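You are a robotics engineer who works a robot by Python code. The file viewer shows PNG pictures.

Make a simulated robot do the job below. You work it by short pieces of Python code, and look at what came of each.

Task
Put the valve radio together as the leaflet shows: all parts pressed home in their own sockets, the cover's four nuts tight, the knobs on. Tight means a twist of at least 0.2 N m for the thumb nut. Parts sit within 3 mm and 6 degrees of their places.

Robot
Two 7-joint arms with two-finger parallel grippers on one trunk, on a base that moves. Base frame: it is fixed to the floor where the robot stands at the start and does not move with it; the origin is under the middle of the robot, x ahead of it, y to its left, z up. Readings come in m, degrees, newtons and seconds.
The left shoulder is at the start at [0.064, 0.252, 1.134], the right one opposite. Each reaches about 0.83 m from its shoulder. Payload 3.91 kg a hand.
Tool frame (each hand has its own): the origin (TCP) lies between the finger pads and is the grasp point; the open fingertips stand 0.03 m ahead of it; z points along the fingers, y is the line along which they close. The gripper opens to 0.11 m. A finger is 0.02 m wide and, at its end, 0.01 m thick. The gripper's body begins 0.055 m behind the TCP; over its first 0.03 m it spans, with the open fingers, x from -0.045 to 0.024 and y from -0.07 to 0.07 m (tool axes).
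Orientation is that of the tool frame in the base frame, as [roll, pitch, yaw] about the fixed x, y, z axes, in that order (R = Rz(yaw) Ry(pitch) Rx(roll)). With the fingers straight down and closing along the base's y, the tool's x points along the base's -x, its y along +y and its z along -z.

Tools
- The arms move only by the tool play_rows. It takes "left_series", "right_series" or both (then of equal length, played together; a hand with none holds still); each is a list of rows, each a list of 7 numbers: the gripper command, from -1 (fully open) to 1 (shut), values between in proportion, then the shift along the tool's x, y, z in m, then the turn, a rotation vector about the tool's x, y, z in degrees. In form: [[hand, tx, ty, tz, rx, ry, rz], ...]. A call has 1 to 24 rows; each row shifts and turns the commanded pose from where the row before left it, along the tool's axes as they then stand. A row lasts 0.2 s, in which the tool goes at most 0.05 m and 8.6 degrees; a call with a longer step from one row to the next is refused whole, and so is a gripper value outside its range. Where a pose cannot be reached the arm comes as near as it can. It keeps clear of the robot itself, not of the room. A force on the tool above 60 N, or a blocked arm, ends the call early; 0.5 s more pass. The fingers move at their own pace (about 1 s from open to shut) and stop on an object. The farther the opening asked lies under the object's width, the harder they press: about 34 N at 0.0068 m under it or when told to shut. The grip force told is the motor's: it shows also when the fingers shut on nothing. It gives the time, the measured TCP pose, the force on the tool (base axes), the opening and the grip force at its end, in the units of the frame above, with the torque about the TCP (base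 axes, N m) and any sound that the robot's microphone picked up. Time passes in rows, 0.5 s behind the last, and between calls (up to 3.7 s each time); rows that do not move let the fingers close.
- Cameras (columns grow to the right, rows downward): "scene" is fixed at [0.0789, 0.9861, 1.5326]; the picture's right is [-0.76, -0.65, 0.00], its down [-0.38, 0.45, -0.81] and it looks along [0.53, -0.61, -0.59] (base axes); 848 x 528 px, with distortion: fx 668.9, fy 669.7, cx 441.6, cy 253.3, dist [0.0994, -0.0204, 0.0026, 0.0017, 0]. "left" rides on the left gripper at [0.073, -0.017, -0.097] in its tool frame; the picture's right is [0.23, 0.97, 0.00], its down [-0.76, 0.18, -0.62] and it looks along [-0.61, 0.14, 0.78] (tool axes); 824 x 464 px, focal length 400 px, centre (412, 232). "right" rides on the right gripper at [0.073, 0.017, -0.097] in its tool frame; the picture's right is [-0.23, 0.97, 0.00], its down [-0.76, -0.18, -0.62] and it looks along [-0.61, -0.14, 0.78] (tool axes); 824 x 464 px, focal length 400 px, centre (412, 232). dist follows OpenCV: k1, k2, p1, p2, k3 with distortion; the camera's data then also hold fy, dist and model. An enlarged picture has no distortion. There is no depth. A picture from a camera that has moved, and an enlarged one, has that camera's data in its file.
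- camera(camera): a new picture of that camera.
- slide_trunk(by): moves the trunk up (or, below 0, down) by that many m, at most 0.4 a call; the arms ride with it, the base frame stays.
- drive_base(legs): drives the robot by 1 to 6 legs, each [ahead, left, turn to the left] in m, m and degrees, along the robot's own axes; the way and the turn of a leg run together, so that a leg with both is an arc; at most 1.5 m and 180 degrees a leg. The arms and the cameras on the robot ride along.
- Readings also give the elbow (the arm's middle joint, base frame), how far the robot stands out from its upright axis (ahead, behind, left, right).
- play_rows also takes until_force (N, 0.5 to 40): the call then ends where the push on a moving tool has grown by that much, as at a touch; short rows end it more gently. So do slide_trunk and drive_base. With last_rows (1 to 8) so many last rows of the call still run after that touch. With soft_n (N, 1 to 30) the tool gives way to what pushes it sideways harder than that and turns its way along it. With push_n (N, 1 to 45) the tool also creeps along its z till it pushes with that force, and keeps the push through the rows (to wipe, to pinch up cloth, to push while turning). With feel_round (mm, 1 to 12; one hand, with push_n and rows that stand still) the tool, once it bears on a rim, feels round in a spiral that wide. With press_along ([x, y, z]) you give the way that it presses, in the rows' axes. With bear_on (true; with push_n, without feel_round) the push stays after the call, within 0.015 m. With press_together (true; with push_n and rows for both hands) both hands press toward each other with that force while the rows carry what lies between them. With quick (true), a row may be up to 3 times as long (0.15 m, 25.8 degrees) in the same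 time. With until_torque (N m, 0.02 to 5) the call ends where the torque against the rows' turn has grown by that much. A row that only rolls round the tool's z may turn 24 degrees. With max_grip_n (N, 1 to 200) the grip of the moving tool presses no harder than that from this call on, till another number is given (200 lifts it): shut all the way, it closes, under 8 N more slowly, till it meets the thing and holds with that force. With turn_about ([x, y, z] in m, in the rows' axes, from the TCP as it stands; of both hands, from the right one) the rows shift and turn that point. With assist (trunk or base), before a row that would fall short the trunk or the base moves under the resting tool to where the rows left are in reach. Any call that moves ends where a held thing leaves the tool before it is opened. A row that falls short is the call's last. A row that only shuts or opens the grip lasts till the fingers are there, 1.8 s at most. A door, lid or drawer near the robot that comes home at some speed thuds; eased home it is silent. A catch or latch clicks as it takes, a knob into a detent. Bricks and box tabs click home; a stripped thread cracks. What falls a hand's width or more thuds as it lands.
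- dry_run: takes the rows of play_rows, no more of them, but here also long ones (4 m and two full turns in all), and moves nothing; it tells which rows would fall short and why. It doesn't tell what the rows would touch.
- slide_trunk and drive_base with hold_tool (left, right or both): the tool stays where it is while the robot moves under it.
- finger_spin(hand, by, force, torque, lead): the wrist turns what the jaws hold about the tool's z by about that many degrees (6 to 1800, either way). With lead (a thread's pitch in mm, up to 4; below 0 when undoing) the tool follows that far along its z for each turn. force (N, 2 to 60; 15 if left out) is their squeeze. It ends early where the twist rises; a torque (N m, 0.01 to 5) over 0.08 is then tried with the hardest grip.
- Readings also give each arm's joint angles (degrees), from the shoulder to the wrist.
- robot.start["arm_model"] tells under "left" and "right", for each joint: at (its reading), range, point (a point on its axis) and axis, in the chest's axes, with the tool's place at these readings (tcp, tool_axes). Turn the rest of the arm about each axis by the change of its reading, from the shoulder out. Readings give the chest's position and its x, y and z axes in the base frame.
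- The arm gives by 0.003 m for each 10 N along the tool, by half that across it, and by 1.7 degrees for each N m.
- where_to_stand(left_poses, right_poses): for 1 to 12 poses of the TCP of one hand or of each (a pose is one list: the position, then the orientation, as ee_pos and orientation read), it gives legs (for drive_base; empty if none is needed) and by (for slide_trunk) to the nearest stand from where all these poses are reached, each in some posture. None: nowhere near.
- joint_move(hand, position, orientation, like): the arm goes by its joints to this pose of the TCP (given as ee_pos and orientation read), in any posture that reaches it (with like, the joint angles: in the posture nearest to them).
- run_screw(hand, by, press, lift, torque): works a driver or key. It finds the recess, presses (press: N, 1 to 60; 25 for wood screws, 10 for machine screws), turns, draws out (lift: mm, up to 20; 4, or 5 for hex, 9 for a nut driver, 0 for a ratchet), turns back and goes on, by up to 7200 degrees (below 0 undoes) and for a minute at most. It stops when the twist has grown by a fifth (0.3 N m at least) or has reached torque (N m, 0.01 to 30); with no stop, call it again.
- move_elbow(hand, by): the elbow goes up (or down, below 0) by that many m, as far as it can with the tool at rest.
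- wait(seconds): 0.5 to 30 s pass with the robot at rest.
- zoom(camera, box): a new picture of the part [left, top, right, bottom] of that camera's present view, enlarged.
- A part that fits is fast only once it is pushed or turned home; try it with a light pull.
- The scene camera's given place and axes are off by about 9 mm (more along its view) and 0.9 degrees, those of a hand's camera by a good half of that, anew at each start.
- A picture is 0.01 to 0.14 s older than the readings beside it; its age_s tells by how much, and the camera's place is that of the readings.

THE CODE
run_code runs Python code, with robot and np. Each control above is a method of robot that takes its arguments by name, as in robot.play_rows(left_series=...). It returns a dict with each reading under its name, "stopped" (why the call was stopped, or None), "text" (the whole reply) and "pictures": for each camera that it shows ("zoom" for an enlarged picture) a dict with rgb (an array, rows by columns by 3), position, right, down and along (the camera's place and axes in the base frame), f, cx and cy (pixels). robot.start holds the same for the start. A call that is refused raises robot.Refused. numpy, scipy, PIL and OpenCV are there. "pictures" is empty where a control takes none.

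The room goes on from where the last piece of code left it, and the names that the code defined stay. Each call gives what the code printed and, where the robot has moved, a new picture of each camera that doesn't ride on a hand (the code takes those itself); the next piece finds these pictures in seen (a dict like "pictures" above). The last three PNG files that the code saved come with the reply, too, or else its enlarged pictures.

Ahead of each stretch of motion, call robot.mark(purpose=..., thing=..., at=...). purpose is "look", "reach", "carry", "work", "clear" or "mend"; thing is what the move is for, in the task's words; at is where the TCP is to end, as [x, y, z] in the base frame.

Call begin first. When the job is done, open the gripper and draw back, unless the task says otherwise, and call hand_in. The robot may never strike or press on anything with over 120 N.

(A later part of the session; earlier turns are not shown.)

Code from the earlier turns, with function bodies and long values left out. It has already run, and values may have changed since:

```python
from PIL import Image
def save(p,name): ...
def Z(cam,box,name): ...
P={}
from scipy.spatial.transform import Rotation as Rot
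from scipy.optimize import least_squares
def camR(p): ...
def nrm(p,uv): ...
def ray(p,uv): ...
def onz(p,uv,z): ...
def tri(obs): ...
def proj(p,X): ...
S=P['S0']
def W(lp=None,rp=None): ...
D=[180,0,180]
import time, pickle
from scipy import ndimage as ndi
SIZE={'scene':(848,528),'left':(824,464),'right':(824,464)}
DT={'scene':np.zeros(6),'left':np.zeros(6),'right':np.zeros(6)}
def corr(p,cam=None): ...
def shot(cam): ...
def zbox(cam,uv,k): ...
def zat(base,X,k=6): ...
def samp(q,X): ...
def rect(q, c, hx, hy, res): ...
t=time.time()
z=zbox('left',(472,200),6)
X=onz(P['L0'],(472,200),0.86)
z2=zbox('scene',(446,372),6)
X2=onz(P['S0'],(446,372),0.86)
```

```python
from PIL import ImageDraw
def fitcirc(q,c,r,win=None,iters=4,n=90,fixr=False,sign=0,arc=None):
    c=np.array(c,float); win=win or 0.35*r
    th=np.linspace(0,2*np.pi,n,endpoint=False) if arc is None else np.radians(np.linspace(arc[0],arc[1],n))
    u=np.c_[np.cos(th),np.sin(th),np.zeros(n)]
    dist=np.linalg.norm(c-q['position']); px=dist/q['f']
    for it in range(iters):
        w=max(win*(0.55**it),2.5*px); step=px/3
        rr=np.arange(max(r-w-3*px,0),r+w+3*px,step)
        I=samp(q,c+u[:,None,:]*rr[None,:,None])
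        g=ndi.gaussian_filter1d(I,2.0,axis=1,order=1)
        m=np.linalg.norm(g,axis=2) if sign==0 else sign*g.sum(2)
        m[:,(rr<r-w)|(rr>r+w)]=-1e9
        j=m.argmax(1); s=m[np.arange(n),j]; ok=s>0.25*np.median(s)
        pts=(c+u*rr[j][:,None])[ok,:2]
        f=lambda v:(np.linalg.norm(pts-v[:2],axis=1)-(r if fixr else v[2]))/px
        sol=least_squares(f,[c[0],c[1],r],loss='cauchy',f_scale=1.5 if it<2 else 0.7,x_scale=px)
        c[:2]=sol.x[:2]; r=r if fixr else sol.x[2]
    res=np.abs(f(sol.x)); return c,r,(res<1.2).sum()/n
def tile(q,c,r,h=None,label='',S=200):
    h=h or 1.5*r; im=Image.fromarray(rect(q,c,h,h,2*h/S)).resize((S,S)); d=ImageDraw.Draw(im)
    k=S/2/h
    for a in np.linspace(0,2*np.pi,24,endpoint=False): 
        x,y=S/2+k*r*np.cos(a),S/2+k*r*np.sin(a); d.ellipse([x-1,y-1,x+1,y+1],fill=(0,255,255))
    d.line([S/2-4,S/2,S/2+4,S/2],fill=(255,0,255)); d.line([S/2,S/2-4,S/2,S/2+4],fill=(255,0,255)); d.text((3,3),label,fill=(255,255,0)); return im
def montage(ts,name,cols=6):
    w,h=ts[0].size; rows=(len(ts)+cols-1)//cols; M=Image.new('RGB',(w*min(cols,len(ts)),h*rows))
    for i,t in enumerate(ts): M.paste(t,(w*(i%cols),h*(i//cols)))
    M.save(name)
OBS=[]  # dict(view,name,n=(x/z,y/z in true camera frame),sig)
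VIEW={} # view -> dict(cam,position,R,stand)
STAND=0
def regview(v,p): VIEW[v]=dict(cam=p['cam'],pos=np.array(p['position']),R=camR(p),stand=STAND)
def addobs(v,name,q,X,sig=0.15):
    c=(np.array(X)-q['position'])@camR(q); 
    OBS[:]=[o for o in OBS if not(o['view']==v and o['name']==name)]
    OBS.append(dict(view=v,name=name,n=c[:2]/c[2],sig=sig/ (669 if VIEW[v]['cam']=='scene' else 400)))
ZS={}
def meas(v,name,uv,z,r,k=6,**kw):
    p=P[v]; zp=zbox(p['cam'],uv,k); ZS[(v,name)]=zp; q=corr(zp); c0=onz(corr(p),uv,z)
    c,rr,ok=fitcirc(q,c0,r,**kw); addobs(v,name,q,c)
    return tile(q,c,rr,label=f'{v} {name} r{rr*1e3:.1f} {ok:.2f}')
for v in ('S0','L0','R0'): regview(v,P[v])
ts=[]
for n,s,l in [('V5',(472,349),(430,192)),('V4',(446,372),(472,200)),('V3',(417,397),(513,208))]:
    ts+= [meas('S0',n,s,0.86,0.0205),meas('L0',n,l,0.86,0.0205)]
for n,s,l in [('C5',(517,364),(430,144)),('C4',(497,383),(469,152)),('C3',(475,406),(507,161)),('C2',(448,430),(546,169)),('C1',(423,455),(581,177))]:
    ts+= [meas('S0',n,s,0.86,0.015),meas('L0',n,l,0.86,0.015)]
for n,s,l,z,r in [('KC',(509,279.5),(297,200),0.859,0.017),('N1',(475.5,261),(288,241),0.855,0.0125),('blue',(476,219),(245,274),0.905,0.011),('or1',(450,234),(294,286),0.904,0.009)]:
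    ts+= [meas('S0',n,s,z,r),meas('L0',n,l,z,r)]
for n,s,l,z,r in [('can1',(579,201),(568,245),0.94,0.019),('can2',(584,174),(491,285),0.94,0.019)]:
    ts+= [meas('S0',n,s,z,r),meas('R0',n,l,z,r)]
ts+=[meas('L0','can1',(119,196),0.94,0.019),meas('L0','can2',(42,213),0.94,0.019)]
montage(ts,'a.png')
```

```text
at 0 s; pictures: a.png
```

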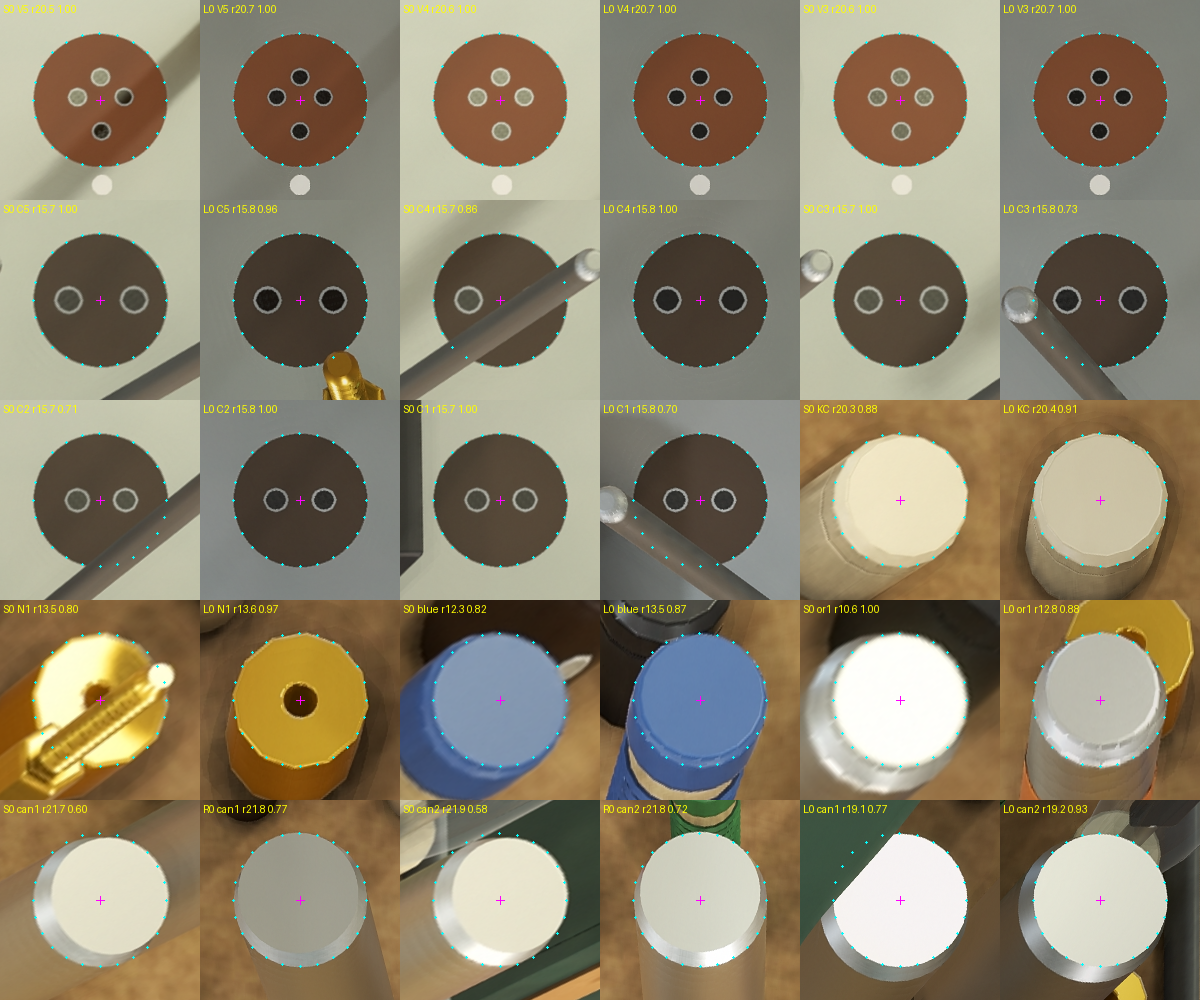

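```python
def hough(q,c,r,win,dr=0.02,sign=0):
    c=np.array(c,float); px=np.linalg.norm(c-q['position'])/q['f']; res=max(px*0.7,r/150)
    h=r*(1+dr)+win+4*res; N=int(h/res); a=np.arange(-N,N+1)*res
    G=np.stack(list(np.meshgrid(c[0]+a,c[1]+a,indexing='ij'))+[np.full((len(a),len(a)),c[2])],-1)
    I=samp(q,G); gx=ndi.gaussian_filter(I,(1.3,1.3,0),order=(1,0,0)); gy=ndi.gaussian_filter(I,(1.3,1.3,0),order=(0,1,0))
    M=int(win/res); best=(-1e9,)
    th=np.linspace(0,2*np.pi,72,endpoint=False)
    gs=[np.sqrt(np.linalg.norm(gx*np.cos(t)+gy*np.sin(t),axis=2)) if sign==0 else np.sqrt(np.maximum(sign*(gx*np.cos(t)+gy*np.sin(t)).sum(2),0)) for t in th]
    for rr in np.arange(r*(1-dr),r*(1+dr)+1e-9,res):
        acc=np.zeros((2*M+1,2*M+1))
        for t,g in zip(th,gs):
            i=N+int(round(rr*np.cos(t)/res)); j=N+int(round(rr*np.sin(t)/res)); acc+=g[i-M:i+M+1,j-M:j+M+1]
        i,j=np.unravel_index(acc.argmax(),acc.shape)
        if acc[i,j]>best[0]: best=(acc[i,j],c+[(i-M)*res,(j-M)*res,0],rr)
    return fitcirc(q,best[1],best[2],win=2.5*px,iters=2,sign=sign)
def meas2(v,name,uv,z,r,win=0.005,k=6,dr=0.03,new=False,sig=0.15,sign=0):
    p=P[v]
    if new or (v,name) not in ZS: ZS[(v,name)]=zbox(p['cam'],uv,k)
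    q=corr(ZS[(v,name)]); c0=onz(corr(p),uv,z)
    c,rr,ok=hough(q,c0,r,win,dr,sign); addobs(v,name,q,c,sig)
    return tile(q,c,rr,h=max(1.5*rr,0.006),label=f'{v} {name} r{rr*1e3:.1f} {ok:.2f}')
ts=[]
for n,s,l,z,r in [('KC',(509,279.5),(297,200),0.859,0.0189),('N1',(475.5,261),(288,241),0.855,0.0135),('blue',(476,219),(245,274),0.905,0.0123),('or1',(450,234),(294,286),0.904,0.0106)]:
    ts+= [meas2('S0',n,s,z,r),meas2('L0',n,l,z,r)]
for n,s,l,z,r in [('can1',(579,201),(568,245),0.94,0.0191),('can2',(584,174),(491,285),0.94,0.0191)]:
    ts+= [meas2('S0',n,s,z,r),meas2('R0',n,l,z,r)]
for n,s,l in [('sh3',(538,338),(521,163)),('sh2',(501,374),(597,180)),('sh1',(460,412),(668,195))]:
    ts+= [meas2('S0',n,s,0.99,0.0021,0.003,dr=0.15),meas2('L0',n,l,0.99,0.0021,0.003,dr=0.15)]
for n,s,l in [('pFR',(583,307),(426,131)),('pBR',(478,257),(388,268)),('pFL',(409,475),(753,202))]:
    ts+= [meas2('S0',n,s,0.987,0.0019,0.003,dr=0.15),meas2('L0',n,l,0.987,0.0019,0.003,dr=0.15)]
montage(ts,'a.png')
```

```text
at 0 s; pictures: a.png
```

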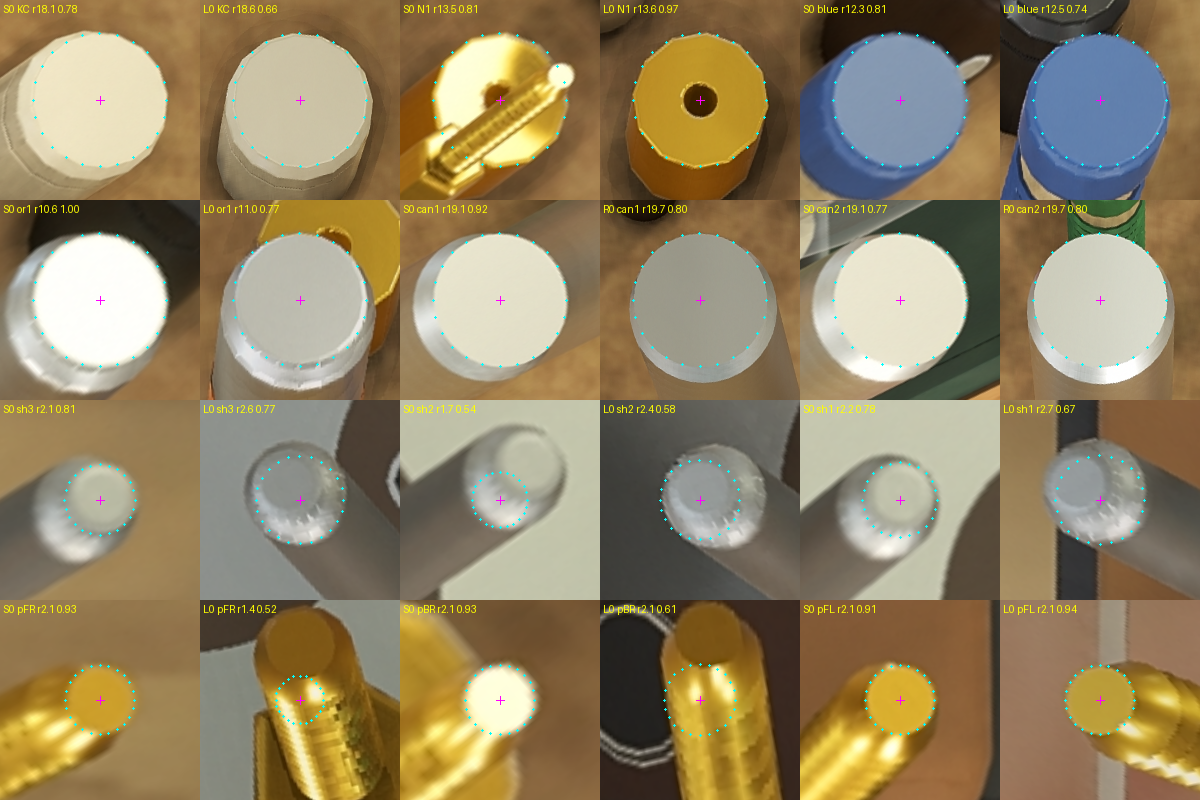

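```python
def getobs(v,name): return [o for o in OBS if o['view']==v and o['name']==name][0]
def obsray(o):
    V=VIEW[o['view']]; d=DT[V['cam']]; R1=V['R']@Rot.from_rotvec(d[3:]).as_matrix()
    w=R1@np.r_[o['n'],1]; return V['pos']+V['R']@d[:3], w/np.linalg.norm(w)
def nudge(v,name,z,px,py,mmpp=0.06):
    o=getobs(v,name); a,d=obsray(o); X=a+d*(z-a[2])/d[2]
    X=X+np.array([(100-py),(100-px),0])*mmpp*1e-3; addobs(v,name,corr(P[v]),X,0.25)
for v,n,z,px,py in [('S0','sh3',.99,102,98),('L0','sh3',.99,90,82),('S0','sh2',.99,126,60),('L0','sh2',.99,97,91),('S0','sh1',.99,99,90),('L0','sh1',.99,78,84),('L0','pFR',.987,100,42),('L0','pBR',.987,107,32)]: nudge(v,n,z,px,py)
PT={}
GROUPS={'deck':['V5','V4','V3','C5','C4','C3','C2','C1'],'sh':['sh1','sh2','sh3'],'post':['pFR','pBR','pFL','pBL'],'can':['can1','can2'],'nut':['N1','N2','N3','N4'],'coil':['blue','yellow','green'],'cap':['or1','or2']}
VD={}; SD={}
def BA(verbose=True,vsig=(0.0003,0.0006),extra=None):
    names=sorted({o['name'] for o in OBS}); views=[v for v in VIEW if VIEW[v]['cam']!='scene' and any(o['view']==v for o in OBS)]
    stands=sorted({VIEW[v]['stand'] for v in views}); free=[s for s in stands if s!=STAND]
    x0=[]
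    for n in names:
        if n not in PT:
            rs=[obsray(o) for o in OBS if o['name']==n]
            if len(rs)>1:
                A=sum(np.eye(3)-np.outer(d,d) for a,d in rs); b=sum((np.eye(3)-np.outer(d,d))@a for a,d in rs); PT[n]=np.linalg.solve(A+1e-9*np.eye(3),b)
            else: a,d=rs[0]; PT[n]=a+d*(0.87-a[2])/d[2]
    cams=['scene','left','right']
    x0=np.concatenate([DT[c] for c in cams]+[PT[n] for n in names]+[VD.get(v,np.zeros(6)) for v in views]+[SD.get(s,np.zeros(3)) for s in free])
    ni={n:i for i,n in enumerate(names)}; vi={v:i for i,v in enumerate(views)}; o1=18+3*len(names); o2=o1+6*len(views)
    byv={}
    for o in OBS: byv.setdefault(o['view'],[]).append(o)
    byv={v:(np.array([ni[o['name']] for o in os]),np.array([o['n'] for o in os]),np.array([o['sig'] for o in os]),os) for v,os in byv.items()}
    def f(x):
        X=x[18:o1].reshape(-1,3); r=[]
        for v,(idx,nn,sg,_) in byv.items():
            V=VIEW[v]; d=x[6*cams.index(V['cam']):][:6]; pos=V['pos']+V['R']@d[:3]; Rm=V['R']@Rot.from_rotvec(d[3:]).as_matrix()
            if v in vi:
                e=x[o1+6*vi[v]:][:6]; pos=pos+e[:3]; Rm=Rot.from_rotvec(e[3:]).as_matrix()@Rm
                if V['stand'] in free:
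                    s=x[o2+3*free.index(V['stand']):][:3]; Rz=Rot.from_rotvec([0,0,s[2]]).as_matrix(); pos=Rz@pos+[s[0],s[1],0]; Rm=Rz@Rm
            c=(X[idx]-pos)@Rm; r.append(((c[:,:2]/c[:,2:]-nn)/sg[:,None]).ravel())
        r.append(x[:6]/np.array([.005,.005,.009,.009,.009,.009])); r.append(x[6:12]/np.array([.003,.003,.005,.005,.005,.005])); r.append(x[12:18]/np.array([.003,.003,.005,.005,.005,.005]))
        r.append((x[o1:o2].reshape(-1,6)/np.repeat(vsig,3)).ravel()); r.append((x[o2:].reshape(-1,3)/[.005,.005,.005]).ravel())
        for g in GROUPS.values():
            zz=np.array([X[ni[n],2] for n in g if n in ni])
            if len(zz)>1: r.append((zz-zz.mean())/0.0001)
        r.append((X[:,2]-0.9)/1.0)
        if extra: r.append(np.atleast_1d(extra({n:X[i] for n,i in ni.items()},{c:x[6*i:6*i+6] for i,c in enumerate(cams)})))
        return np.concatenate(r)
    sol=least_squares(f,x0,loss='soft_l1',f_scale=2.0,x_scale=1e-3); x=sol.x
    for i,c in enumerate(cams): DT[c]=x[6*i:6*i+6].copy()
    for n,i in ni.items(): PT[n]=x[18+3*i:21+3*i].copy()
    for v,i in vi.items(): VD[v]=x[o1+6*i:o1+6*i+6].copy()
    for i,s in enumerate(free): SD[s]=x[o2+3*i:o2+3*i+3].copy()
    sd=np.sqrt(np.diag(np.linalg.pinv(sol.jac.T@sol.jac)))
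    if verbose:
        print('cost',sol.cost,'n',len(sol.fun)-len(x))
        for i,c in enumerate(cams): print(c,(DT[c][:3]*1e3).round(2),np.degrees(DT[c][3:]).round(3),'sd',(sd[6*i:6*i+3]*1e3).round(2),np.degrees(sd[6*i+3:6*i+6]).round(3))
        if verbose>1:
            for n,i in ni.items(): print(n,PT[n],(sd[18+3*i:21+3*i]*1e3).round(1))
            for v in views: print(v,(VD[v][:3]*1e3).round(2),np.degrees(VD[v][3:]).round(3))
        for s in free: print('stand',s,(SD[s][:2]*1e3).round(2),np.degrees(SD[s][2]).round(3))
        r=f(x); k=0
        for v,(idx,nn,sg,os) in byv.items():
            for o in os:
                if np.hypot(*r[k:k+2])>3: print('  out',v,o['name'],r[k:k+2].round(1))
                k+=2
BA(2)
```

```text
cost 9.368075656353184 n 60
scene [-4.63 -3.67 16.52] [ 0.691 -0.052  0.295] sd [4.35 3.44 8.29] [0.103 0.208 0.171]
left [ 3.14 -2.7  -7.74] [-0.24   0.183 -0.276] sd [2.78 2.39 4.03] [0.14  0.151 0.175]
right [-1.21  1.2   4.39] [-0.043 -0.104  0.082] sd [2.91 2.47 4.13] [0.248 0.282 0.198]
C1 [0.4394 0.6105 0.8777] [3.7 4.4 5.1]
C2 [0.4397 0.5633 0.8777] [3.6 4.1 5.1]
C3 [0.4399 0.5129 0.8778] [3.6 3.7 5.1]
C4 [0.4401 0.4656 0.8778] [3.6 3.4 5.1]
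C5 [0.4404 0.4182 0.8777] [3.6 3.1 5.1]
KC [0.5594 0.2709 0.8779] [4.5 2.7 5.2]
N1 [0.6354 0.2627 0.8713] [5.  2.8 5.2]
V3 [0.504  0.5484 0.8777] [4.  4.  5.1]
V4 [0.5043 0.492  0.8777] [4.  3.6 5.1]
V5 [0.5046 0.4356 0.8777] [4.  3.3 5.1]
blue [0.6733 0.2143 0.9137] [5.4 2.9 4.9]
can1 [0.5471 0.0981 0.9464] [4.6 3.  4.8]
can2 [0.5908 0.0087 0.9464] [5.1 3.5 4.8]
or1 [0.6735 0.2829 0.9196] [5.3 2.9 4.9]
pBR [0.5332 0.3927 0.9995] [4.1 3.1 4.3]
pFL [0.3706 0.704  0.9995] [3.5 5.1 4.3]
pFR [0.3723 0.3919 0.9995] [3.3 2.9 4.3]
sh1 [0.3791 0.6186 1.0046] [3.4 4.4 4.2]
sh2 [0.3794 0.5484 1.0046] [3.4 3.8 4.2]
sh3 [0.3799 0.4774 1.0046] [3.3 3.3 4.2]
L0 [-0.04  0.02  0.  ] [ 0.    -0.003  0.004]
R0 [ 0.02 -0.02 -0.  ] [-0.001 -0.    -0.002]
at 0 s; pictures: none, as the robot has not moved
```

```python
Sc=corr(P['S0']); Lc=corr(P['L0']); Rc=corr(P['R0'])
for n,uv,z in [('grey',(471,214),.86),('red',(494,199),.86),('gblack',(514,185),.86),('gold',(534,171),.86),('gcream',(562,184),.86),('green',(542,196),.86),('or2',(521,210),.86),('yellow',(499,227),.86),('blue',(475,244),.86),('or1',(449,261),.86),('KB1',(526,251),.877),('KB2',(447,222),.877),('N2',(427,240),.871),('N3',(497,154),.871),
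 ('legA',(397,195),.868),('legB',(432,175),.868),('holeA',(437,146),.868),('tableNR',(762,243),0.845),('tableFL',(34,342),0.845),('tableFR',(440,130),0.845),('leafBL',(190,470),0.845),('leafBR',(427,299),0.845)]:
    print(n,onz(Sc,uv,z))
print('N4',onz(Rc,(433,276),.871))
print('table edge',onz(Lc,(440,0),.845),onz(Lc,(765,90),.845),onz(Rc,(295,45),.845),tri([(Sc,(762,243)),(Rc,(295,45))]))
for x in (0.78,0.82,0.85,0.87):
    for y in (0.14,):
        print(x,y,W([[x,y,0.90]+D]).replace('\n',' '))
print(W([[0.87,0.14,0.9,180,-20,180]]),W([[0.87,0.14,0.9,180,20,180]]))
```

```text
grey [0.7424 0.1386 0.86  ]
red [0.7423 0.0676 0.86  ]
gblack [ 0.7444 -0.0013  0.86  ]
gold [ 0.7467 -0.0748  0.86  ]
gcream [ 0.6736 -0.0655  0.86  ]
green [ 0.6779 -0.001   0.86  ]
or2 [0.6793 0.0672 0.86  ]
yellow [0.6761 0.1406 0.86  ]
blue [0.6758 0.211  0.86  ]
or1 [0.6781 0.2789 0.86  ]
KB1 [0.5831 0.1918 0.877 ]
KB2 [0.7419 0.2086 0.877 ]
N2 [0.7373 0.2678 0.871 ]
N3 [ 0.8382 -0.0696  0.871 ]
legA [0.8866 0.1869 0.868 ]
legB [0.8872 0.0837 0.868 ]
holeA [ 0.9645 -0.021   0.868 ]
tableNR [ 0.3096 -0.1312  0.845 ]
tableFL [1.0244 0.8015 0.845 ]
tableFR [ 1.0441 -0.1235  0.845 ]
leafBL [0.6569 0.7841 0.845 ]
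leafBR [0.652  0.3646 0.845 ]
N4 [ 0.63   -0.0658  0.871 ]
table edge [0.3007 0.3918 0.845 ] [0.3009 0.7779 0.845 ] [ 0.3044 -0.1402  0.845 ] (array([ 0.3087, -0.1422,  0.838 ]), array([0.0031, 0.0031]))
0.78 0.14 legs: [[0.375, -0.45, 0.0]] by: 0.0
0.82 0.14 legs: [[0.375, -0.45, 0.0]] by: 0.0
0.85 0.14 legs: [[0.45, -0.45, 0.0]] by: 0.0
0.87 0.14 legs: [[0.45, -0.45, 0.0]] by: 0.0
legs: [[0.525, -0.45, 0.0]]
by: 0.0 legs: [[0.375, -0.45, 0.0]]
by: 0.0
at 0 s; pictures: scene
```

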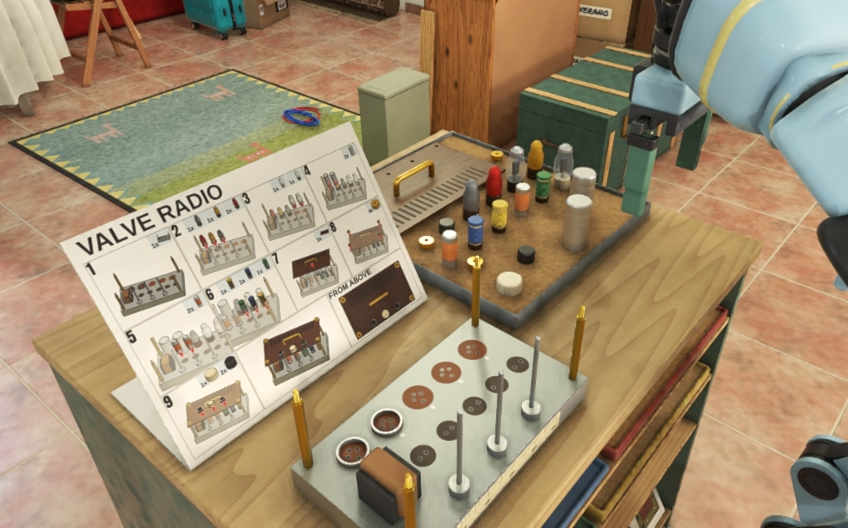

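```python
ST=dict(robot.start)
def eul(o): return Rot.from_euler('xyz',o,degrees=True)
def pose(h,st=None):
    st=st or ST; return np.array(st[h+'_ee_pos'],float),eul(st[h+'_orientation'])
def row_to(p0,R0,p1,R1,g):
    return [float(g)]+[float(v) for v in R0.inv().apply(np.array(p1)-p0)]+[float(v) for v in np.degrees((R0.inv()*R1).as_rotvec())]
def dry(h,p1,R1):
    p0,R0=pose(h); r=robot.dry_run(**{h+'_series':[row_to(p0,R0,p1,R1,-1)]}); return r['text']
Rd=eul([180,0,180])
for x in (0.68,0.70,0.72,0.75,0.80,0.85):
    print(x,dry('left',[x,0.25,0.92],Rd))
```

```text
0.68 left hand would fall short: row 1 (row 1: joint 2 at its end (1 is at the shoulder); short by 0.064 m and 0.0 degrees; another posture of the arm reaches the last pose; with assist the robot looks for a place from which the rows are in reach)
0.7 left hand would fall short: row 1 (row 1: joint 2 at its end (1 is at the shoulder); short by 0.085 m and 0.0 degrees; another posture of the arm reaches the last pose; with assist the robot looks for a place from which the rows are in reach)
0.72 left hand would fall short: row 1 (row 1: joint 2 at its end (1 is at the shoulder); short by 0.105 m and 0.0 degrees; the last pose is in reach with the trunk moved by -0.1 m; with assist the robot looks for a place from which the rows are in reach)
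0.75 left hand would fall short: row 1 (row 1: joint 2 at its end (1 is at the shoulder); short by 0.139 m and 0.0 degrees; no clear posture reaches the last pose from here; it does with the base 0.1 m ahead and 0.0 to the left; it does with the tool turned by [0.0, -30.0, 0.0] degrees about the base axes; with assist the robot looks for a place from which the rows are in reach)
0.8 left hand would fall short: row 1 (row 1: joint 2 at its end (1 is at the shoulder); short by 0.191 m and 0.0 degrees; no clear posture reaches the last pose from here; it does with the base 0.2 m ahead and 0.0 to the left; with assist the robot looks for a place from which the rows are in reach)
0.85 left hand would fall short: row 1 (row 1: joint 2 at its end (1 is at the shoulder); short by 0.243 m and 0.0 degrees; no clear posture reaches the last pose from here; it does with the base 0.2 m ahead and 0.0 to the left; with assist the robot looks for a place from which the rows are in reach)
at 0 s; pictures: scene
```

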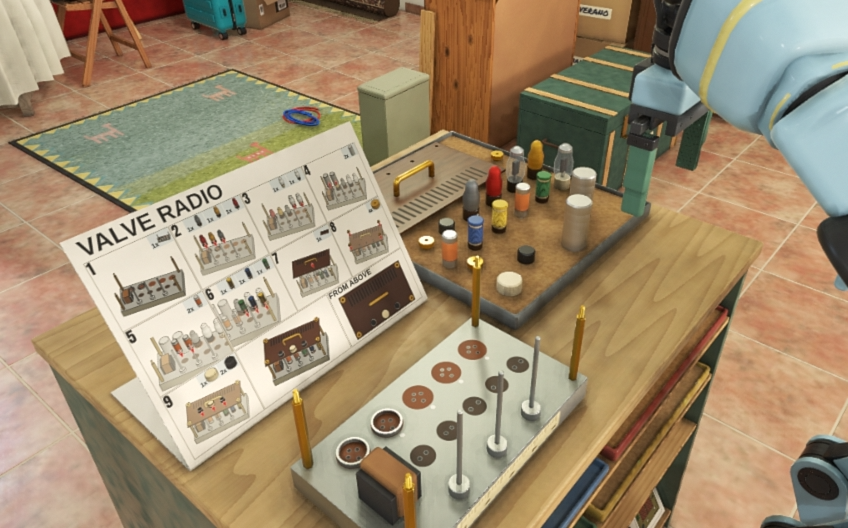

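```python
AM=robot.start['arm_model']
def rodr(a,t):
    K=np.array([[0,-a[2],a[1]],[a[2],0,-a[0]],[-a[1],a[0],0]]); return np.eye(3)+np.sin(t)*K+(1-np.cos(t))*K@K
def fk(h,q,jac=False):
    m=AM[h]; Rm=np.eye(3); t=np.zeros(3); ps=[];ax=[]
    for i in range(7):
        a=np.array(m['axis'][i]);a=a/np.linalg.norm(a);p=np.array(m['point'][i]); ps.append(Rm@p+t); ax.append(Rm@a)
        Ri=rodr(a,np.radians(q[i]-m['at'][i])); t=t+Rm@(p-Ri@p); Rm=Rm@Ri
    tcp=Rm@np.array(m['tcp'])+t; Rt=Rm@np.array(m['tool_axes']).T
    if jac: return tcp,Rt,np.array(ps),np.array([np.r_[np.cross(a,tcp-p),a] for a,p in zip(ax,ps)]).T
    return tcp,Rt,np.array(ps)
CH0=(np.array([0.0459,0,1.1443]),np.array(robot.start['chest axes']).T)
def chest_at(x,y,hd,dz=0):
    Rz=rodr([0,0,1],np.radians(hd)); return Rz@(CH0[0]+[0,0,dz])+[x,y,0],Rz@CH0[1]
def ik(h,ch,p,Rt,q0,it=80):
    lo,hi=np.array(AM[h]['range']).T; q=np.array(q0,float); pc=ch[1].T@(np.array(p)-ch[0]); Rc_=ch[1].T@Rt
    for _ in range(it):
        t,Rm,ps,J=fk(h,q,True); e=np.r_[pc-t,0.3*Rot.from_matrix(Rc_@Rm.T).as_rotvec()]; J=J*np.r_[1,1,1,.3,.3,.3][:,None]
        Jp=J.T@np.linalg.inv(J@J.T+1e-4*np.eye(6)); m=np.minimum(q-lo,hi-q)
        g=np.where(q-lo<hi-q,1,-1)*np.exp(-m/12)*0.15
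        dq=Jp@e+(np.eye(7)-np.linalg.pinv(J)@J)@g; dq*=min(1,0.3/np.abs(dq).max()); q=np.clip(q+np.degrees(dq),lo,hi)
    t,Rm,ps=fk(h,q); return q,np.linalg.norm(np.r_[pc-t,0.3*Rot.from_matrix(Rc_@Rm.T).as_rotvec()]),np.minimum(q-lo,hi-q).min(),ch[1]@ps[3]+ch[0]
t,Rm,ps=fk('left',AM['left']['at']); print(np.linalg.norm(ps[3]-ps[1]),np.linalg.norm(ps[5]-ps[3]),np.linalg.norm(t-ps[5]))
best=0
for q4 in range(2,40,2):
    q=list(AM['left']['at']);q[3]=q4; t,Rm,ps=fk('left',q); print(q4,round(np.linalg.norm(ps[5]-ps[1]),4),end='; ')
print()
def Rdown(yaw): return eul([180,0,180+yaw])
poses={'gold':([.747,-.075,.93],0),'goldup':([.747,-.075,1.05],0),'grey':([.742,.139,.93],0),'V1':([.504,.66,.95],0),'V1up':([.504,.66,1.08],0),'V5':([.504,.436,.95],0),'C5':([.44,.418,.94],0),'pFR':([.372,.392,1.03],0),'pFL':([.371,.704,1.03],0),'N3':([.838,-.07,.89],0),'handle':([.887,.135,.92],-90),'handleup':([.85,.135,1.0],-90),'cover':([.452,.548,1.05],90)}
for st in [(0,0.15,-60),(0,0.1,-70),(0,0.15,-80),(0,0.15,-45)]:
    ch=chest_at(*st); print(st,'shoulder',ch[1]@[0.02,0.252,0]+ch[0])
    for n,(p,yw) in poses.items():
        q,e,m,el=ik('left',ch,p,Rdown(yw).as_matrix(),AM['left']['at']); print('  ',n,q.round(0),round(e,4),round(m),el.round(2))
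```

```text
0.334144459777504 0.30871068980519606 0.19002678758532965
2 0.641; 4 0.6418; 6 0.6423; 8 0.6427; 10 0.6428; 12 0.6428; 14 0.6426; 16 0.6422; 18 0.6416; 20 0.6408; 22 0.6397; 24 0.6386; 26 0.6372; 28 0.6356; 30 0.6338; 32 0.6318; 34 0.6297; 36 0.6273; 38 0.6248; 
(0, 0.15, -60) shoulder [0.2501 0.2208 1.1352]
   gold [-40. 127.  42.  62. 117. -72.  60.] 0.0 20 [0.57 0.17 1.2 ]
   goldup [-29. 129.  46.  59. 116. -87.  58.] 0.0 18 [0.56 0.17 1.24]
   grey [ -3.  84.  33.  89.  85. -93.  56.] 0.0 22 [0.54 0.38 1.11]
   V1 [  72.  147.   80.    2.  -83. -114.  172.] 0.6928 0 [0.28 0.48 1.35]
   V1up [  73.  117.  147.   26.  164. -115.  172.] 0.6273 0 [0.43 0.48 1.23]
   V5 [ -52.   20.   93.  128.   86. -101.   28.] 0.0 14 [0.22 0.55 1.08]
   C5 [ -52.    9.   92.  140.   86. -101.   29.] 0.0 4 [0.16 0.54 1.08]
   pFR [ -58.    0.  116.  144.  110. -107.   32.] 0.039 0 [0.11 0.52 1.12]
   pFL [  97.  136.  147.   11.  164. -115.  172.] 0.581 0 [0.32 0.54 1.2 ]
   N3 [-66. 146.  48.   2. 136. -84.  27.] 0.0305 0 [0.54 0.06 1.1 ]
   handle [-60. 124.  39.  11. 139. -84. -79.] 0.0003 6 [0.58 0.18 1.12]
   handleup [-20. 113.  25.  48. 118. -83. -60.] 0.0 32 [0.57 0.27 1.21]
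   cover [ 143.  147.  105.    2.  153. -115.  -51.] 0.6953 0 [0.25 0.53 1.  ]
(0, 0.1, -70) shoulder [0.2586 0.1263 1.1352]
   gold [ 63.  83. -32.  80.  84. -94.  64.] 0.0 21 [0.59 0.19 1.1 ]
   goldup [ 13. 112.   5.  77. 112. -86.  60.] 0.0 29 [0.57 0.18 1.25]
   grey [-41.  63.  78.  93.  80. -98.  46.] 0.0 17 [0.51 0.34 1.08]
   V1 [ 115.  139.  145.    2.  163. -115.  172.] 0.6395 0 [0.36 0.44 1.12]
   V1up [  91.  132.  147.   22.  164. -109.  172.] 0.6241 0 [0.4  0.42 1.21]
   V5 [ -53.    5.   97.  115.   84. -101.    9.] 0.0 13 [0.2  0.45 1.08]
   C5 [ -52.   -7.   97.  126.   84. -101.    8.] 0.0 14 [0.14 0.43 1.07]
   pFR [  86.   99.   92.   85.  164. -115.  172.] 0.5534 0 [0.54 0.3  1.18]
   pFL [ 107.  147.  145.    2.  164. -115.  172.] 0.5731 0 [0.32 0.45 1.16]
   N3 [ 82.  68. -39.  45.  69. -93.  41.] 0.0 22 [0.59 0.11 1.07]
   handle [-12.  97.  11.  35. 117. -79. -75.] 0.0 33 [0.59 0.19 1.15]
   handleup [ -22.   83.   71.   56.   73. -105.  -63.] 0.0 10 [0.57 0.24 1.12]
   cover [ 149.  147.  115.    2.  164. -115.  -16.] 0.5507 0 [0.32 0.41 0.97]
(0, 0.15, -80) shoulder [0.2592 0.131  1.1352]
   gold [-10.  82.  43.  80.  83. -94.  64.] 0.0 21 [0.59 0.19 1.1 ]
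   goldup [  -2.   87.   52.   77.   82. -111.   63.] 0.0 4 [0.59 0.17 1.13]
   grey [-44.  54.  83.  93.  80. -99.  47.] 0.0 16 [0.51 0.34 1.08]
   V1 [ 102.  142.  147.   26.  164. -109.  172.] 0.6471 0 [0.4  0.43 1.18]
   V1up [  90.  140.  147.   26.  164. -111.  172.] 0.6148 0 [0.41 0.41 1.23]
   V5 [ -53.   -5.   99.  116.   84. -102.    9.] 0.0 13 [0.2  0.46 1.08]
   C5 [ -50.  -17.  100.  127.   84. -102.    9.] 0.0 6 [0.14 0.44 1.07]
   pFR [ 119.  108.   52.   86.  164. -115.  172.] 0.5565 0 [0.54 0.31 1.15]
   pFL [ 100.  143.  147.   19.  164. -109.  172.] 0.608 0 [0.4  0.43 1.19]
   N3 [ 65.  77. -26.  44.  74. -91.  41.] 0.0 24 [0.59 0.11 1.08]
   handle [-15.  80.  59.  35.  73. -93. -73.] 0.0 22 [0.58 0.2  1.1 ]
   handleup [ -41.   74.   93.   56.   71. -106.  -63.] 0.0 9 [0.57 0.25 1.11]
   cover [ 103.  147.   90.    2.  164. -115.   86.] 0.8182 0 [0.36 0.44 1.21]
(0, 0.15, -45) shoulder [0.2232 0.2831 1.1352]
   gold [-59. 147.  69.  34. 108. -83.  51.] 0.0851 0 [0.54 0.19 1.15]
   goldup [-50. 147.  75.  28. 104. -96.  49.] 0.1081 0 [0.54 0.19 1.19]
   grey [-32. 122.  37.  77. 112. -70.  52.] 0.0 25 [0.54 0.35 1.21]
   V1 [ -51.   36.   93.   97.   81. -101.   -3.] 0.0 14 [0.2  0.61 1.08]
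   V1up [ 51. 106.  25.  19.   8. 115. -82.] 0.7396 0 [0.44 0.52 1.24]
   V5 [ -49.   45.   86.  131.   87. -101.   41.] 0.0 13 [0.26 0.61 1.08]
   C5 [ -50.   36.   86.  144.   86. -101.   45.] 0.0008 0 [0.21 0.61 1.08]
   pFR [ -56.   32.  115.  144.  114. -107.   54.] 0.0703 0 [0.18 0.61 1.12]
   pFL [  75.  112.  147.   13.  164. -115.  172.] 0.6385 0 [0.35 0.58 1.21]
   N3 [-66. 147.  51.   2. 133. -82.  31.] 0.224 0 [0.54 0.19 1.1 ]
   handle [-63. 145.  46.   9. 136. -82. -75.] 0.038 2 [0.55 0.21 1.11]
   handleup [-53. 143.  55.  14. 119. -91. -70.] 0.0033 4 [0.55 0.21 1.17]
   cover [ -60.   31.  110.  122.  100. -110.  109.] 0.0 5 [0.17 0.61 1.13]
at 0 s; pictures: none, as the robot has not moved
```

```python
def dry_stand(h,st,wps):
    Rz=Rot.from_euler('z',st[2],degrees=True); p0,R0=pose(h); rows=[]
    for p,Rw in wps:
        p1=Rz.inv().apply(np.array(p)-[st[0],st[1],0]); R1=Rz.inv()*Rw
        rows.append(row_to(p0,R0,p1,R1,-1)); p0,R0=p1,R1
    try: return robot.dry_run(**{h+'_series':rows})['text']
    except robot.Refused as e: return 'REF '+str(e)
def wp(x,y,z,yaw=0): return ([x,y,z],Rdown(yaw))
for st in [(0,0.25,60),(0,0.2,70),(0,0.18,80),(0,0.3,50)]:
    print(st,'shoulder',chest_at(*st)[1]@[0.02,-0.252,0]+chest_at(*st)[0])
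    print(' A',dry_stand('right',st,[wp(.45,.45,1.15),wp(.65,.1,1.08),wp(.747,-.075,1.03),wp(.747,-.075,.93),wp(.747,-.075,1.03),wp(.6,.3,1.09),wp(.504,.66,1.09),wp(.504,.66,.95),wp(.504,.66,1.09),wp(.44,.418,1.09),wp(.44,.418,.94)]))
    print(' B',dry_stand('right',st,[wp(.45,.45,1.15),wp(.65,.1,1.08),wp(.838,-.07,.95),wp(.838,-.07,.89),wp(.8,-.05,.95),wp(.6,.3,1.06),wp(.372,.392,1.06),wp(.372,.392,1.02),wp(.372,.704,1.06),wp(.533,.704,1.06),wp(.533,.704,1.02)]))
    print(' C',dry_stand('right',st,[wp(.45,.45,1.15),wp(.65,.1,1.08,-45),wp(.887,.135,.97,-90),wp(.887,.135,.92,-90),wp(.87,.135,.98,-90),wp(.7,.15,1.08,-70),wp(.55,.35,1.1,10),wp(.452,.548,1.1,90),wp(.452,.548,1.04,90)]))
```

```text
(0, 0.25, 60) shoulder [0.2501 0.1792 1.1352]
 A right hand would fall short: row 2, 3, 4, 5, 6 (row 2: joint 1, 6 at its end (1 is at the shoulder); short by 0.259 m and 0.0 degrees; another posture of the arm reaches the last pose; with assist the robot looks for a place from which the rows are in reach)
 B right hand would fall short: row 2, 3, 4, 5 (row 2: joint 1, 6 at its end (1 is at the shoulder); short by 0.259 m and 0.0 degrees; another posture of the arm reaches the last pose; with assist the robot looks for a place from which the rows are in reach)
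 C right hand would fall short: row 2, 3 (row 2: joint 1, 6 at its end (1 is at the shoulder); short by 0.259 m and 28.0 degrees; another posture of the arm reaches the last pose; with assist the robot looks for a place from which the rows are in reach)
(0, 0.2, 70) shoulder [0.2586 0.1737 1.1352]
 A right hand would fall short: row 2, 3, 4, 5, 6, 7 (row 2: joint 1, 6 at its end (1 is at the shoulder); short by 0.311 m and 0.0 degrees; another posture of the arm reaches the last pose; with assist the robot looks for a place from which the rows are in reach)
 B right hand would fall short: row 2, 3, 4, 5, 6 (row 2: joint 1, 6 at its end (1 is at the shoulder); short by 0.311 m and 0.0 degrees; another posture of the arm reaches the last pose; with assist the robot looks for a place from which the rows are in reach)
 C right hand would fall short: row 2, 3, 4, 5, 6, 7 (row 2: joint 1, 6 at its end (1 is at the shoulder); short by 0.311 m and 34.0 degrees; another posture of the arm reaches the last pose; with assist the robot looks for a place from which the rows are in reach)
(0, 0.18, 80) shoulder [0.2592 0.199  1.1352]
 A right hand would fall short: row 2, 3, 4, 5, 6, 7 (row 2: joint 1, 6 at its end (1 is at the shoulder); short by 0.395 m and 0.0 degrees; another posture of the arm reaches the last pose; with assist the robot looks for a place from which the rows are in reach)
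 B right hand would fall short: row 2, 3, 4, 5, 6, 7, 8 (row 2: joint 1, 6 at its end (1 is at the shoulder); short by 0.395 m and 0.0 degrees; another posture of the arm reaches the last pose; with assist the robot looks for a place from which the rows are in reach)
 C right hand would fall short: row 2, 3, 4, 5, 6, 7, 8 (row 2: joint 1, 6 at its end (1 is at the shoulder); short by 0.395 m and 43.0 degrees; another posture of the arm reaches the last pose; with assist the robot looks for a place from which the rows are in reach)
(0, 0.3, 50) shoulder [0.234  0.1868 1.1352]
 A right hand would fall short: row 2, 3, 4 (row 2: joint 1, 6 at its end (1 is at the shoulder); short by 0.203 m and 0.0 degrees; another posture of the arm reaches the last pose; with assist the robot looks for a place from which the rows are in reach)
 B right hand would fall short: row 2, 3, 4 (row 2: joint 1, 6 at its end (1 is at the shoulder); short by 0.203 m and 0.0 degrees; another posture of the arm reaches the last pose; with assist the robot looks for a place from which the rows are in reach)
 C right hand would fall short: row 2, 3, 4, 5 (row 2: joint 1, 6 at its end (1 is at the shoulder); short by 0.203 m and 22.0 degrees; another posture of the arm reaches the last pose; with assist the robot looks for a place from which the rows are in reach)
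at 0 s; pictures: scene
```

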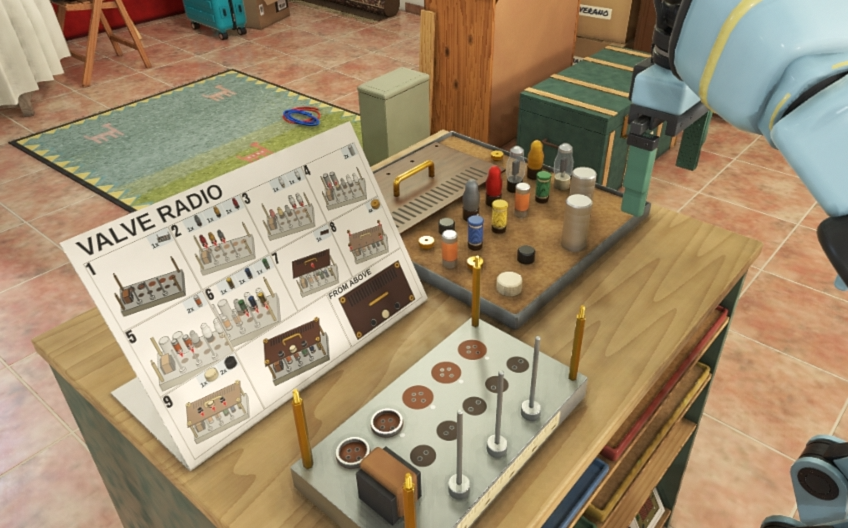

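```python
import re
def short(t):
    m=re.search(r'fall short: (row [\d, ]+) \((row \d+: [^;]*); (short by [\d.]+ m and [\d.]+)',t)
    return ' '.join(m.groups()) if m else t[:60]
def stand_for(sy,hd):
    s=chest_at(0,0,hd)[1]@[0.02,-0.252,0]+chest_at(0,0,hd)[0]; return (0,round(sy-s[1],3),hd)
t=time.time()
seqA=[wp(.45,.3,1.15),wp(.65,.1,1.06),wp(.747,-.075,1.0),wp(.747,-.075,.93),wp(.747,-.075,1.03),wp(.6,.3,1.08),wp(.504,.66,1.08),wp(.504,.66,.95),wp(.504,.66,1.08),wp(.44,.418,1.08),wp(.44,.418,.94),wp(.44,.418,1.05),wp(.674,-.066,1.04),wp(.674,-.066,.93),wp(.674,-.066,1.04),wp(.547,.098,1.06),wp(.547,.098,.94)]
for hd in (25,30,35,40,45,50):
    for sy in (0.1,0.14,0.18):
        st=stand_for(sy,hd); print(st,short(dry_stand('right',st,seqA)))
print(time.time()-t)
```

```text
(0, np.float64(0.301), 25) row 7, 8, 9, 10 row 7: the arm would meet the robot's body short by 0.063 m and 0.0
(0, np.float64(0.341), 25) row 7, 8, 9 row 7: the arm would meet the robot's body short by 0.02 m and 0.0
(0, np.float64(0.381), 25) every row is in reach
(0, np.float64(0.286), 30) row 7, 8, 9 row 7: the arm would meet the robot's body short by 0.043 m and 0.0
(0, np.float64(0.326), 30) every row is in reach
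(0, np.float64(0.366), 30) every row is in reach
(0, np.float64(0.27), 35) row 7, 8, 9 row 7: the arm is stretched short by 0.025 m and 0.0
(0, np.float64(0.31), 35) every row is in reach
(0, np.float64(0.35), 35) every row is in reach
(0, np.float64(0.252), 40) row 7, 9 row 7: the arm is stretched short by 0.009 m and 0.0
(0, np.float64(0.292), 40) every row is in reach
(0, np.float64(0.332), 40) row 2 row 2: joint 1, 6 at its end (1 is at the shoulder) short by 0.148 m and 0.0
(0, np.float64(0.233), 45) every row is in reach
(0, np.float64(0.273), 45) every row is in reach
(0, np.float64(0.313), 45) row 2, 3, 4, 5 row 2: joint 1, 6 at its end (1 is at the shoulder) short by 0.222 m and 0.0
(0, np.float64(0.213), 50) every row is in reach
(0, np.float64(0.253), 50) row 2, 3 row 2: joint 1, 6 at its end (1 is at the shoulder) short by 0.19 m and 0.0
(0, np.float64(0.293), 50) row 1, 2, 3, 4, 5, 6 row 1: the arm would meet the robot's body short by 0.258 m and 40.0
8.70937442779541
at 0 s; pictures: scene
```

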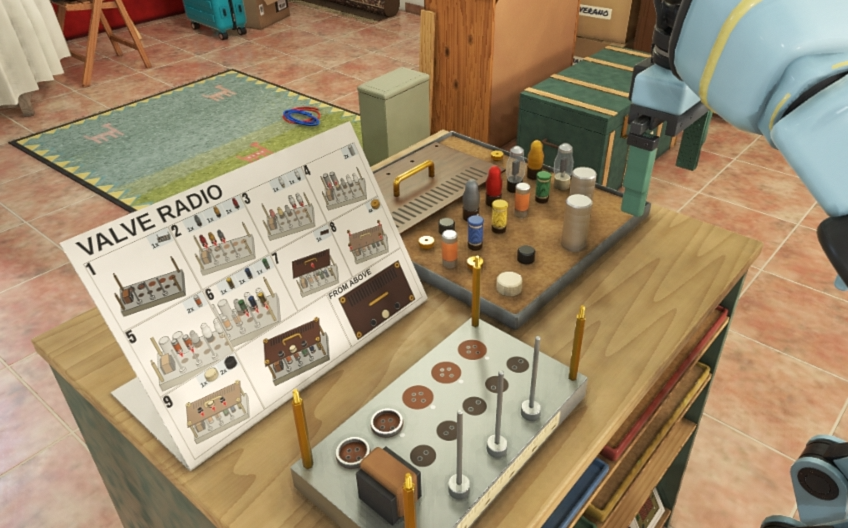

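```python
print(W(None,[[.747,-.075,.93]+D,[.747,-.075,1.03]+D,[.504,.66,1.08]+D,[.504,.66,.95]+D,[.44,.418,1.08]+D,[.44,.418,.94]+D]))
print(W(None,[[.838,-.07,.89]+D,[.887,.135,.92,180,0,90],[.533,.704,1.05]+D,[.372,.392,1.05]+D]))
print(W(None,[[.838,-.07,.89]+D,[.887,.135,.92,180,0,90],[.452,.548,1.08,180,0,-90]]))
seqN=[wp(.45,.3,1.15),wp(.635,.263,.95),wp(.635,.263,.89),wp(.6,.3,1.06),wp(.372,.392,1.06),wp(.372,.392,1.02),wp(.372,.704,1.06),wp(.533,.704,1.06),wp(.533,.704,1.02),wp(.533,.392,1.06),wp(.742,.209,1.0),wp(.742,.209,.89),wp(.6,.3,1.06),wp(.379,.619,1.07),wp(.379,.477,1.07)]
for st in [(0,.31,35),(0,.33,35),(0,.30,38),(0,.34,30),(0,.29,40)]:
    print(st,short(dry_stand('right',st,seqA)),'|',short(dry_stand('right',st,seqN)))
    for yaw in (-30,30,60,90,-90):
        print('   yaw',yaw,short(dry_stand('right',st,[(p,Rdown(yaw)) for p,_ in seqA])))
```

```text
legs: [[0.0, 0.3, 0.0], [0.0, 0.0, 60.0]]
by: 0.0
legs: None
by: None
legs: None
by: None
(0, 0.31, 35) every row is in reach | row 8, 9 row 8: the arm would meet the robot's body short by 0.09 m and 0.0
   yaw -30 every row is in reach
   yaw 30 every row is in reach
   yaw 60 every row is in reach
   yaw 90 every row is in reach
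   yaw -90 row 1, 2, 10, 11, 12, 13 row 1: joint 1, 7 at its end (1 is at the shoulder) short by 0.037 m and 18.0
(0, 0.33, 35) every row is in reach | row 8, 9 row 8: the arm would meet the robot's body short by 0.026 m and 0.0
   yaw -30 every row is in reach
   yaw 30 every row is in reach
   yaw 60 every row is in reach
   yaw 90 every row is in reach
   yaw -90 row 1, 2, 10, 11, 12, 13 row 1: joint 1, 7 at its end (1 is at the shoulder) short by 0.037 m and 18.0
(0, 0.3, 38) every row is in reach | row 8, 9 row 8: the arm would meet the robot's body short by 0.058 m and 0.0
   yaw -30 every row is in reach
   yaw 30 every row is in reach
   yaw 60 every row is in reach
   yaw 90 every row is in reach
   yaw -90 row 1, 2, 10, 11, 12, 13 row 1: joint 1, 7 at its end (1 is at the shoulder) short by 0.046 m and 23.0
(0, 0.34, 30) every row is in reach | row 7, 8, 9 row 7: the arm would meet the robot's body short by 0.006 m and 0.0
   yaw -30 every row is in reach
   yaw 30 every row is in reach
   yaw 60 every row is in reach
   yaw 90 every row is in reach
   yaw -90 row 1, 2, 10, 11, 12, 13 row 1: joint 1, 7 at its end (1 is at the shoulder) short by 0.023 m and 12.0
(0, 0.29, 40) every row is in reach | row 8, 9 row 8: the arm would meet the robot's body short by 0.053 m and 0.0
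   yaw -30 every row is in reach
   yaw 30 every row is in reach
   yaw 60 every row is in reach
   yaw 90 every row is in reach
   yaw -90 row 1, 2, 10, 11, 12, 13 row 1: joint 1, 7 at its end (1 is at the shoulder) short by 0.05 m and 25.0
at 0 s; pictures: scene
```

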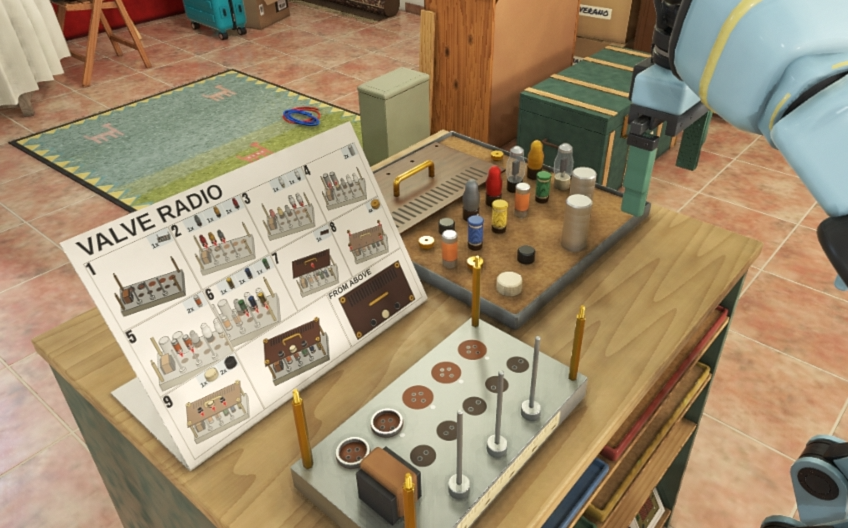

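```python
def force(x,y,hd,r=0.55):
    ch=chest_at(x,y,hd); Rz=rodr([0,0,1],np.radians(hd)); out=[]
    for s in (1,-1):
        sh=ch[1]@[0.02,s*0.252,0]+ch[0]
        out.append([[float(v) for v in sh+Rz@[r*np.cos(np.radians(a)),s*r*np.sin(np.radians(a)),-0.2]]+[180,0,180+hd] for a in (0,70)])
    return W(out[0],out[1]).replace('\n',' ')
for st in [(-0.3,0.3,30),(-0.3,0.3,45),(0,0.3,30),(0,0.3,60),(0.075,0.3,30),(0.075,0.3,0),(0.075,0.3,60),(0.075,0.3,90),(0,0.3,0)]:
    print(st,force(*st))
```

```text
(-0.3, 0.3, 30) legs: [[-0.15, 0.375, 0.0], [0.0, 0.0, 30.0]] by: 0.0
(-0.3, 0.3, 45) legs: [[-0.15, 0.45, 0.0], [0.0, 0.0, 30.0]] by: 0.0
(0, 0.3, 30) legs: [[0.0, 0.375, 0.0], [0.0, 0.0, 30.0]] by: 0.0
(0, 0.3, 60) legs: [[0.0, 0.375, 0.0], [0.0, 0.0, 60.0]] by: 0.0
(0.075, 0.3, 30) legs: [[0.0, 0.3, 0.0], [0.0, 0.0, 30.0]] by: -0.1
(0.075, 0.3, 0) legs: None by: None
(0.075, 0.3, 60) legs: None by: None
(0.075, 0.3, 90) legs: [[0.0, 0.375, 0.0], [0.0, 0.0, 90.0]] by: 0.0
(0, 0.3, 0) legs: [[0.0, 0.3, 0.0]] by: -0.1
at 0 s; pictures: scene
```

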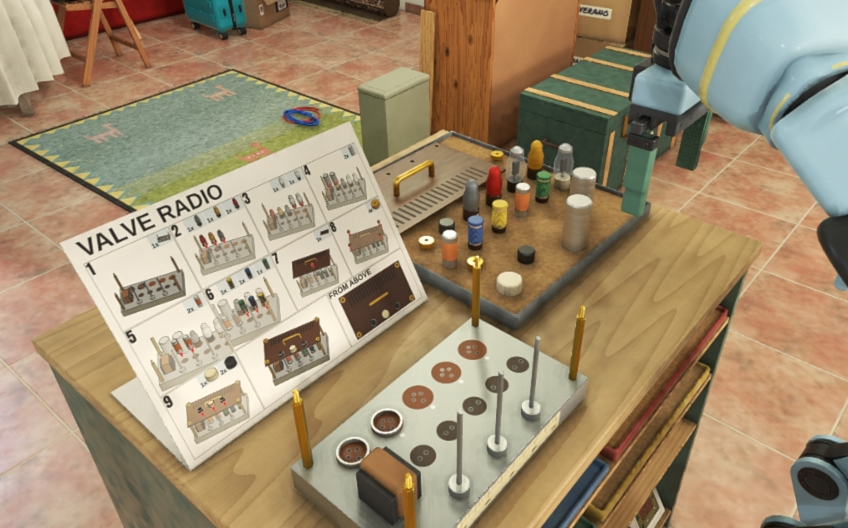

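```python
def upd(r):
    for k,v in r.items():
        if k not in('pictures','text'): ST[k]=v
    return r
def brief(r,h='right'):
    print('t',r['t'],'stop:',r['stopped'],'pos',r[h+'_ee_pos'],'ori',r[h+'_orientation'],'F',r[h+'_wrist_force'],'M',r[h+'_moment'],'w',r[h+'_gripper_width'],'gf',r[h+'_finger_force'],'q',r[h+'_joint angles'])
robot.mark(purpose='reach',thing='red valve',at=[0.253,0.488,1.184])
r=upd(robot.drive_base(legs=[[0,0.33,0],[0,0,35]])); print(r['text'])
STAND=1
P['R1']=shot('right'); regview('R1',P['R1']); save(P['R1'],'a.png')
P['L1']=shot('left'); regview('L1',P['L1']); save(P['L1'],'b.png')
```

```text
t: 4.9
left_ee_pos: [0.0568, 0.8058, 1.2013]
left_orientation: [-179.9, 0.0, -145.5]
left_wrist_force: [-1.1, 0.8, 0.7]
left_moment: [0.01, -0.01, -0.04]
left_gripper_width: 0.1103
left_finger_force: 0.1
left_joint angles: [27.7, 115.6, 35.0, 118.8, 130.9, -104.6, 42.4]
left_elbow: [-0.2355, 0.8259, 1.2966]
right_ee_pos: [0.2569, 0.4822, 1.1832]
right_orientation: [180.0, 0.0, -145.6]
right_wrist_force: [0.1, 0.2, 0.3]
right_moment: [-0.05, 0.01, 0.02]
right_gripper_width: 0.11
right_finger_force: 0.0
right_joint angles: [134.3, 10.5, -61.0, 111.7, 119.6, -111.4, 111.4]
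right_elbow: [0.475, 0.3002, 1.2457]
trunk travel left (down, up): [-0.398, 0.116]
robot x, y, heading: [-0.0028, 0.3238, 34.6]
stands out: [0.45, 0.292, 0.624, 0.357]
chest position: [0.0379, 0.3523, 1.1436]
chest axes: [[0.7354, 0.5032, -0.4538], [-0.5648, 0.8252, -0.0002], [0.3744, 0.2565, 0.8911]]
at 5 s; pictures: scene, a.png, b.png
```

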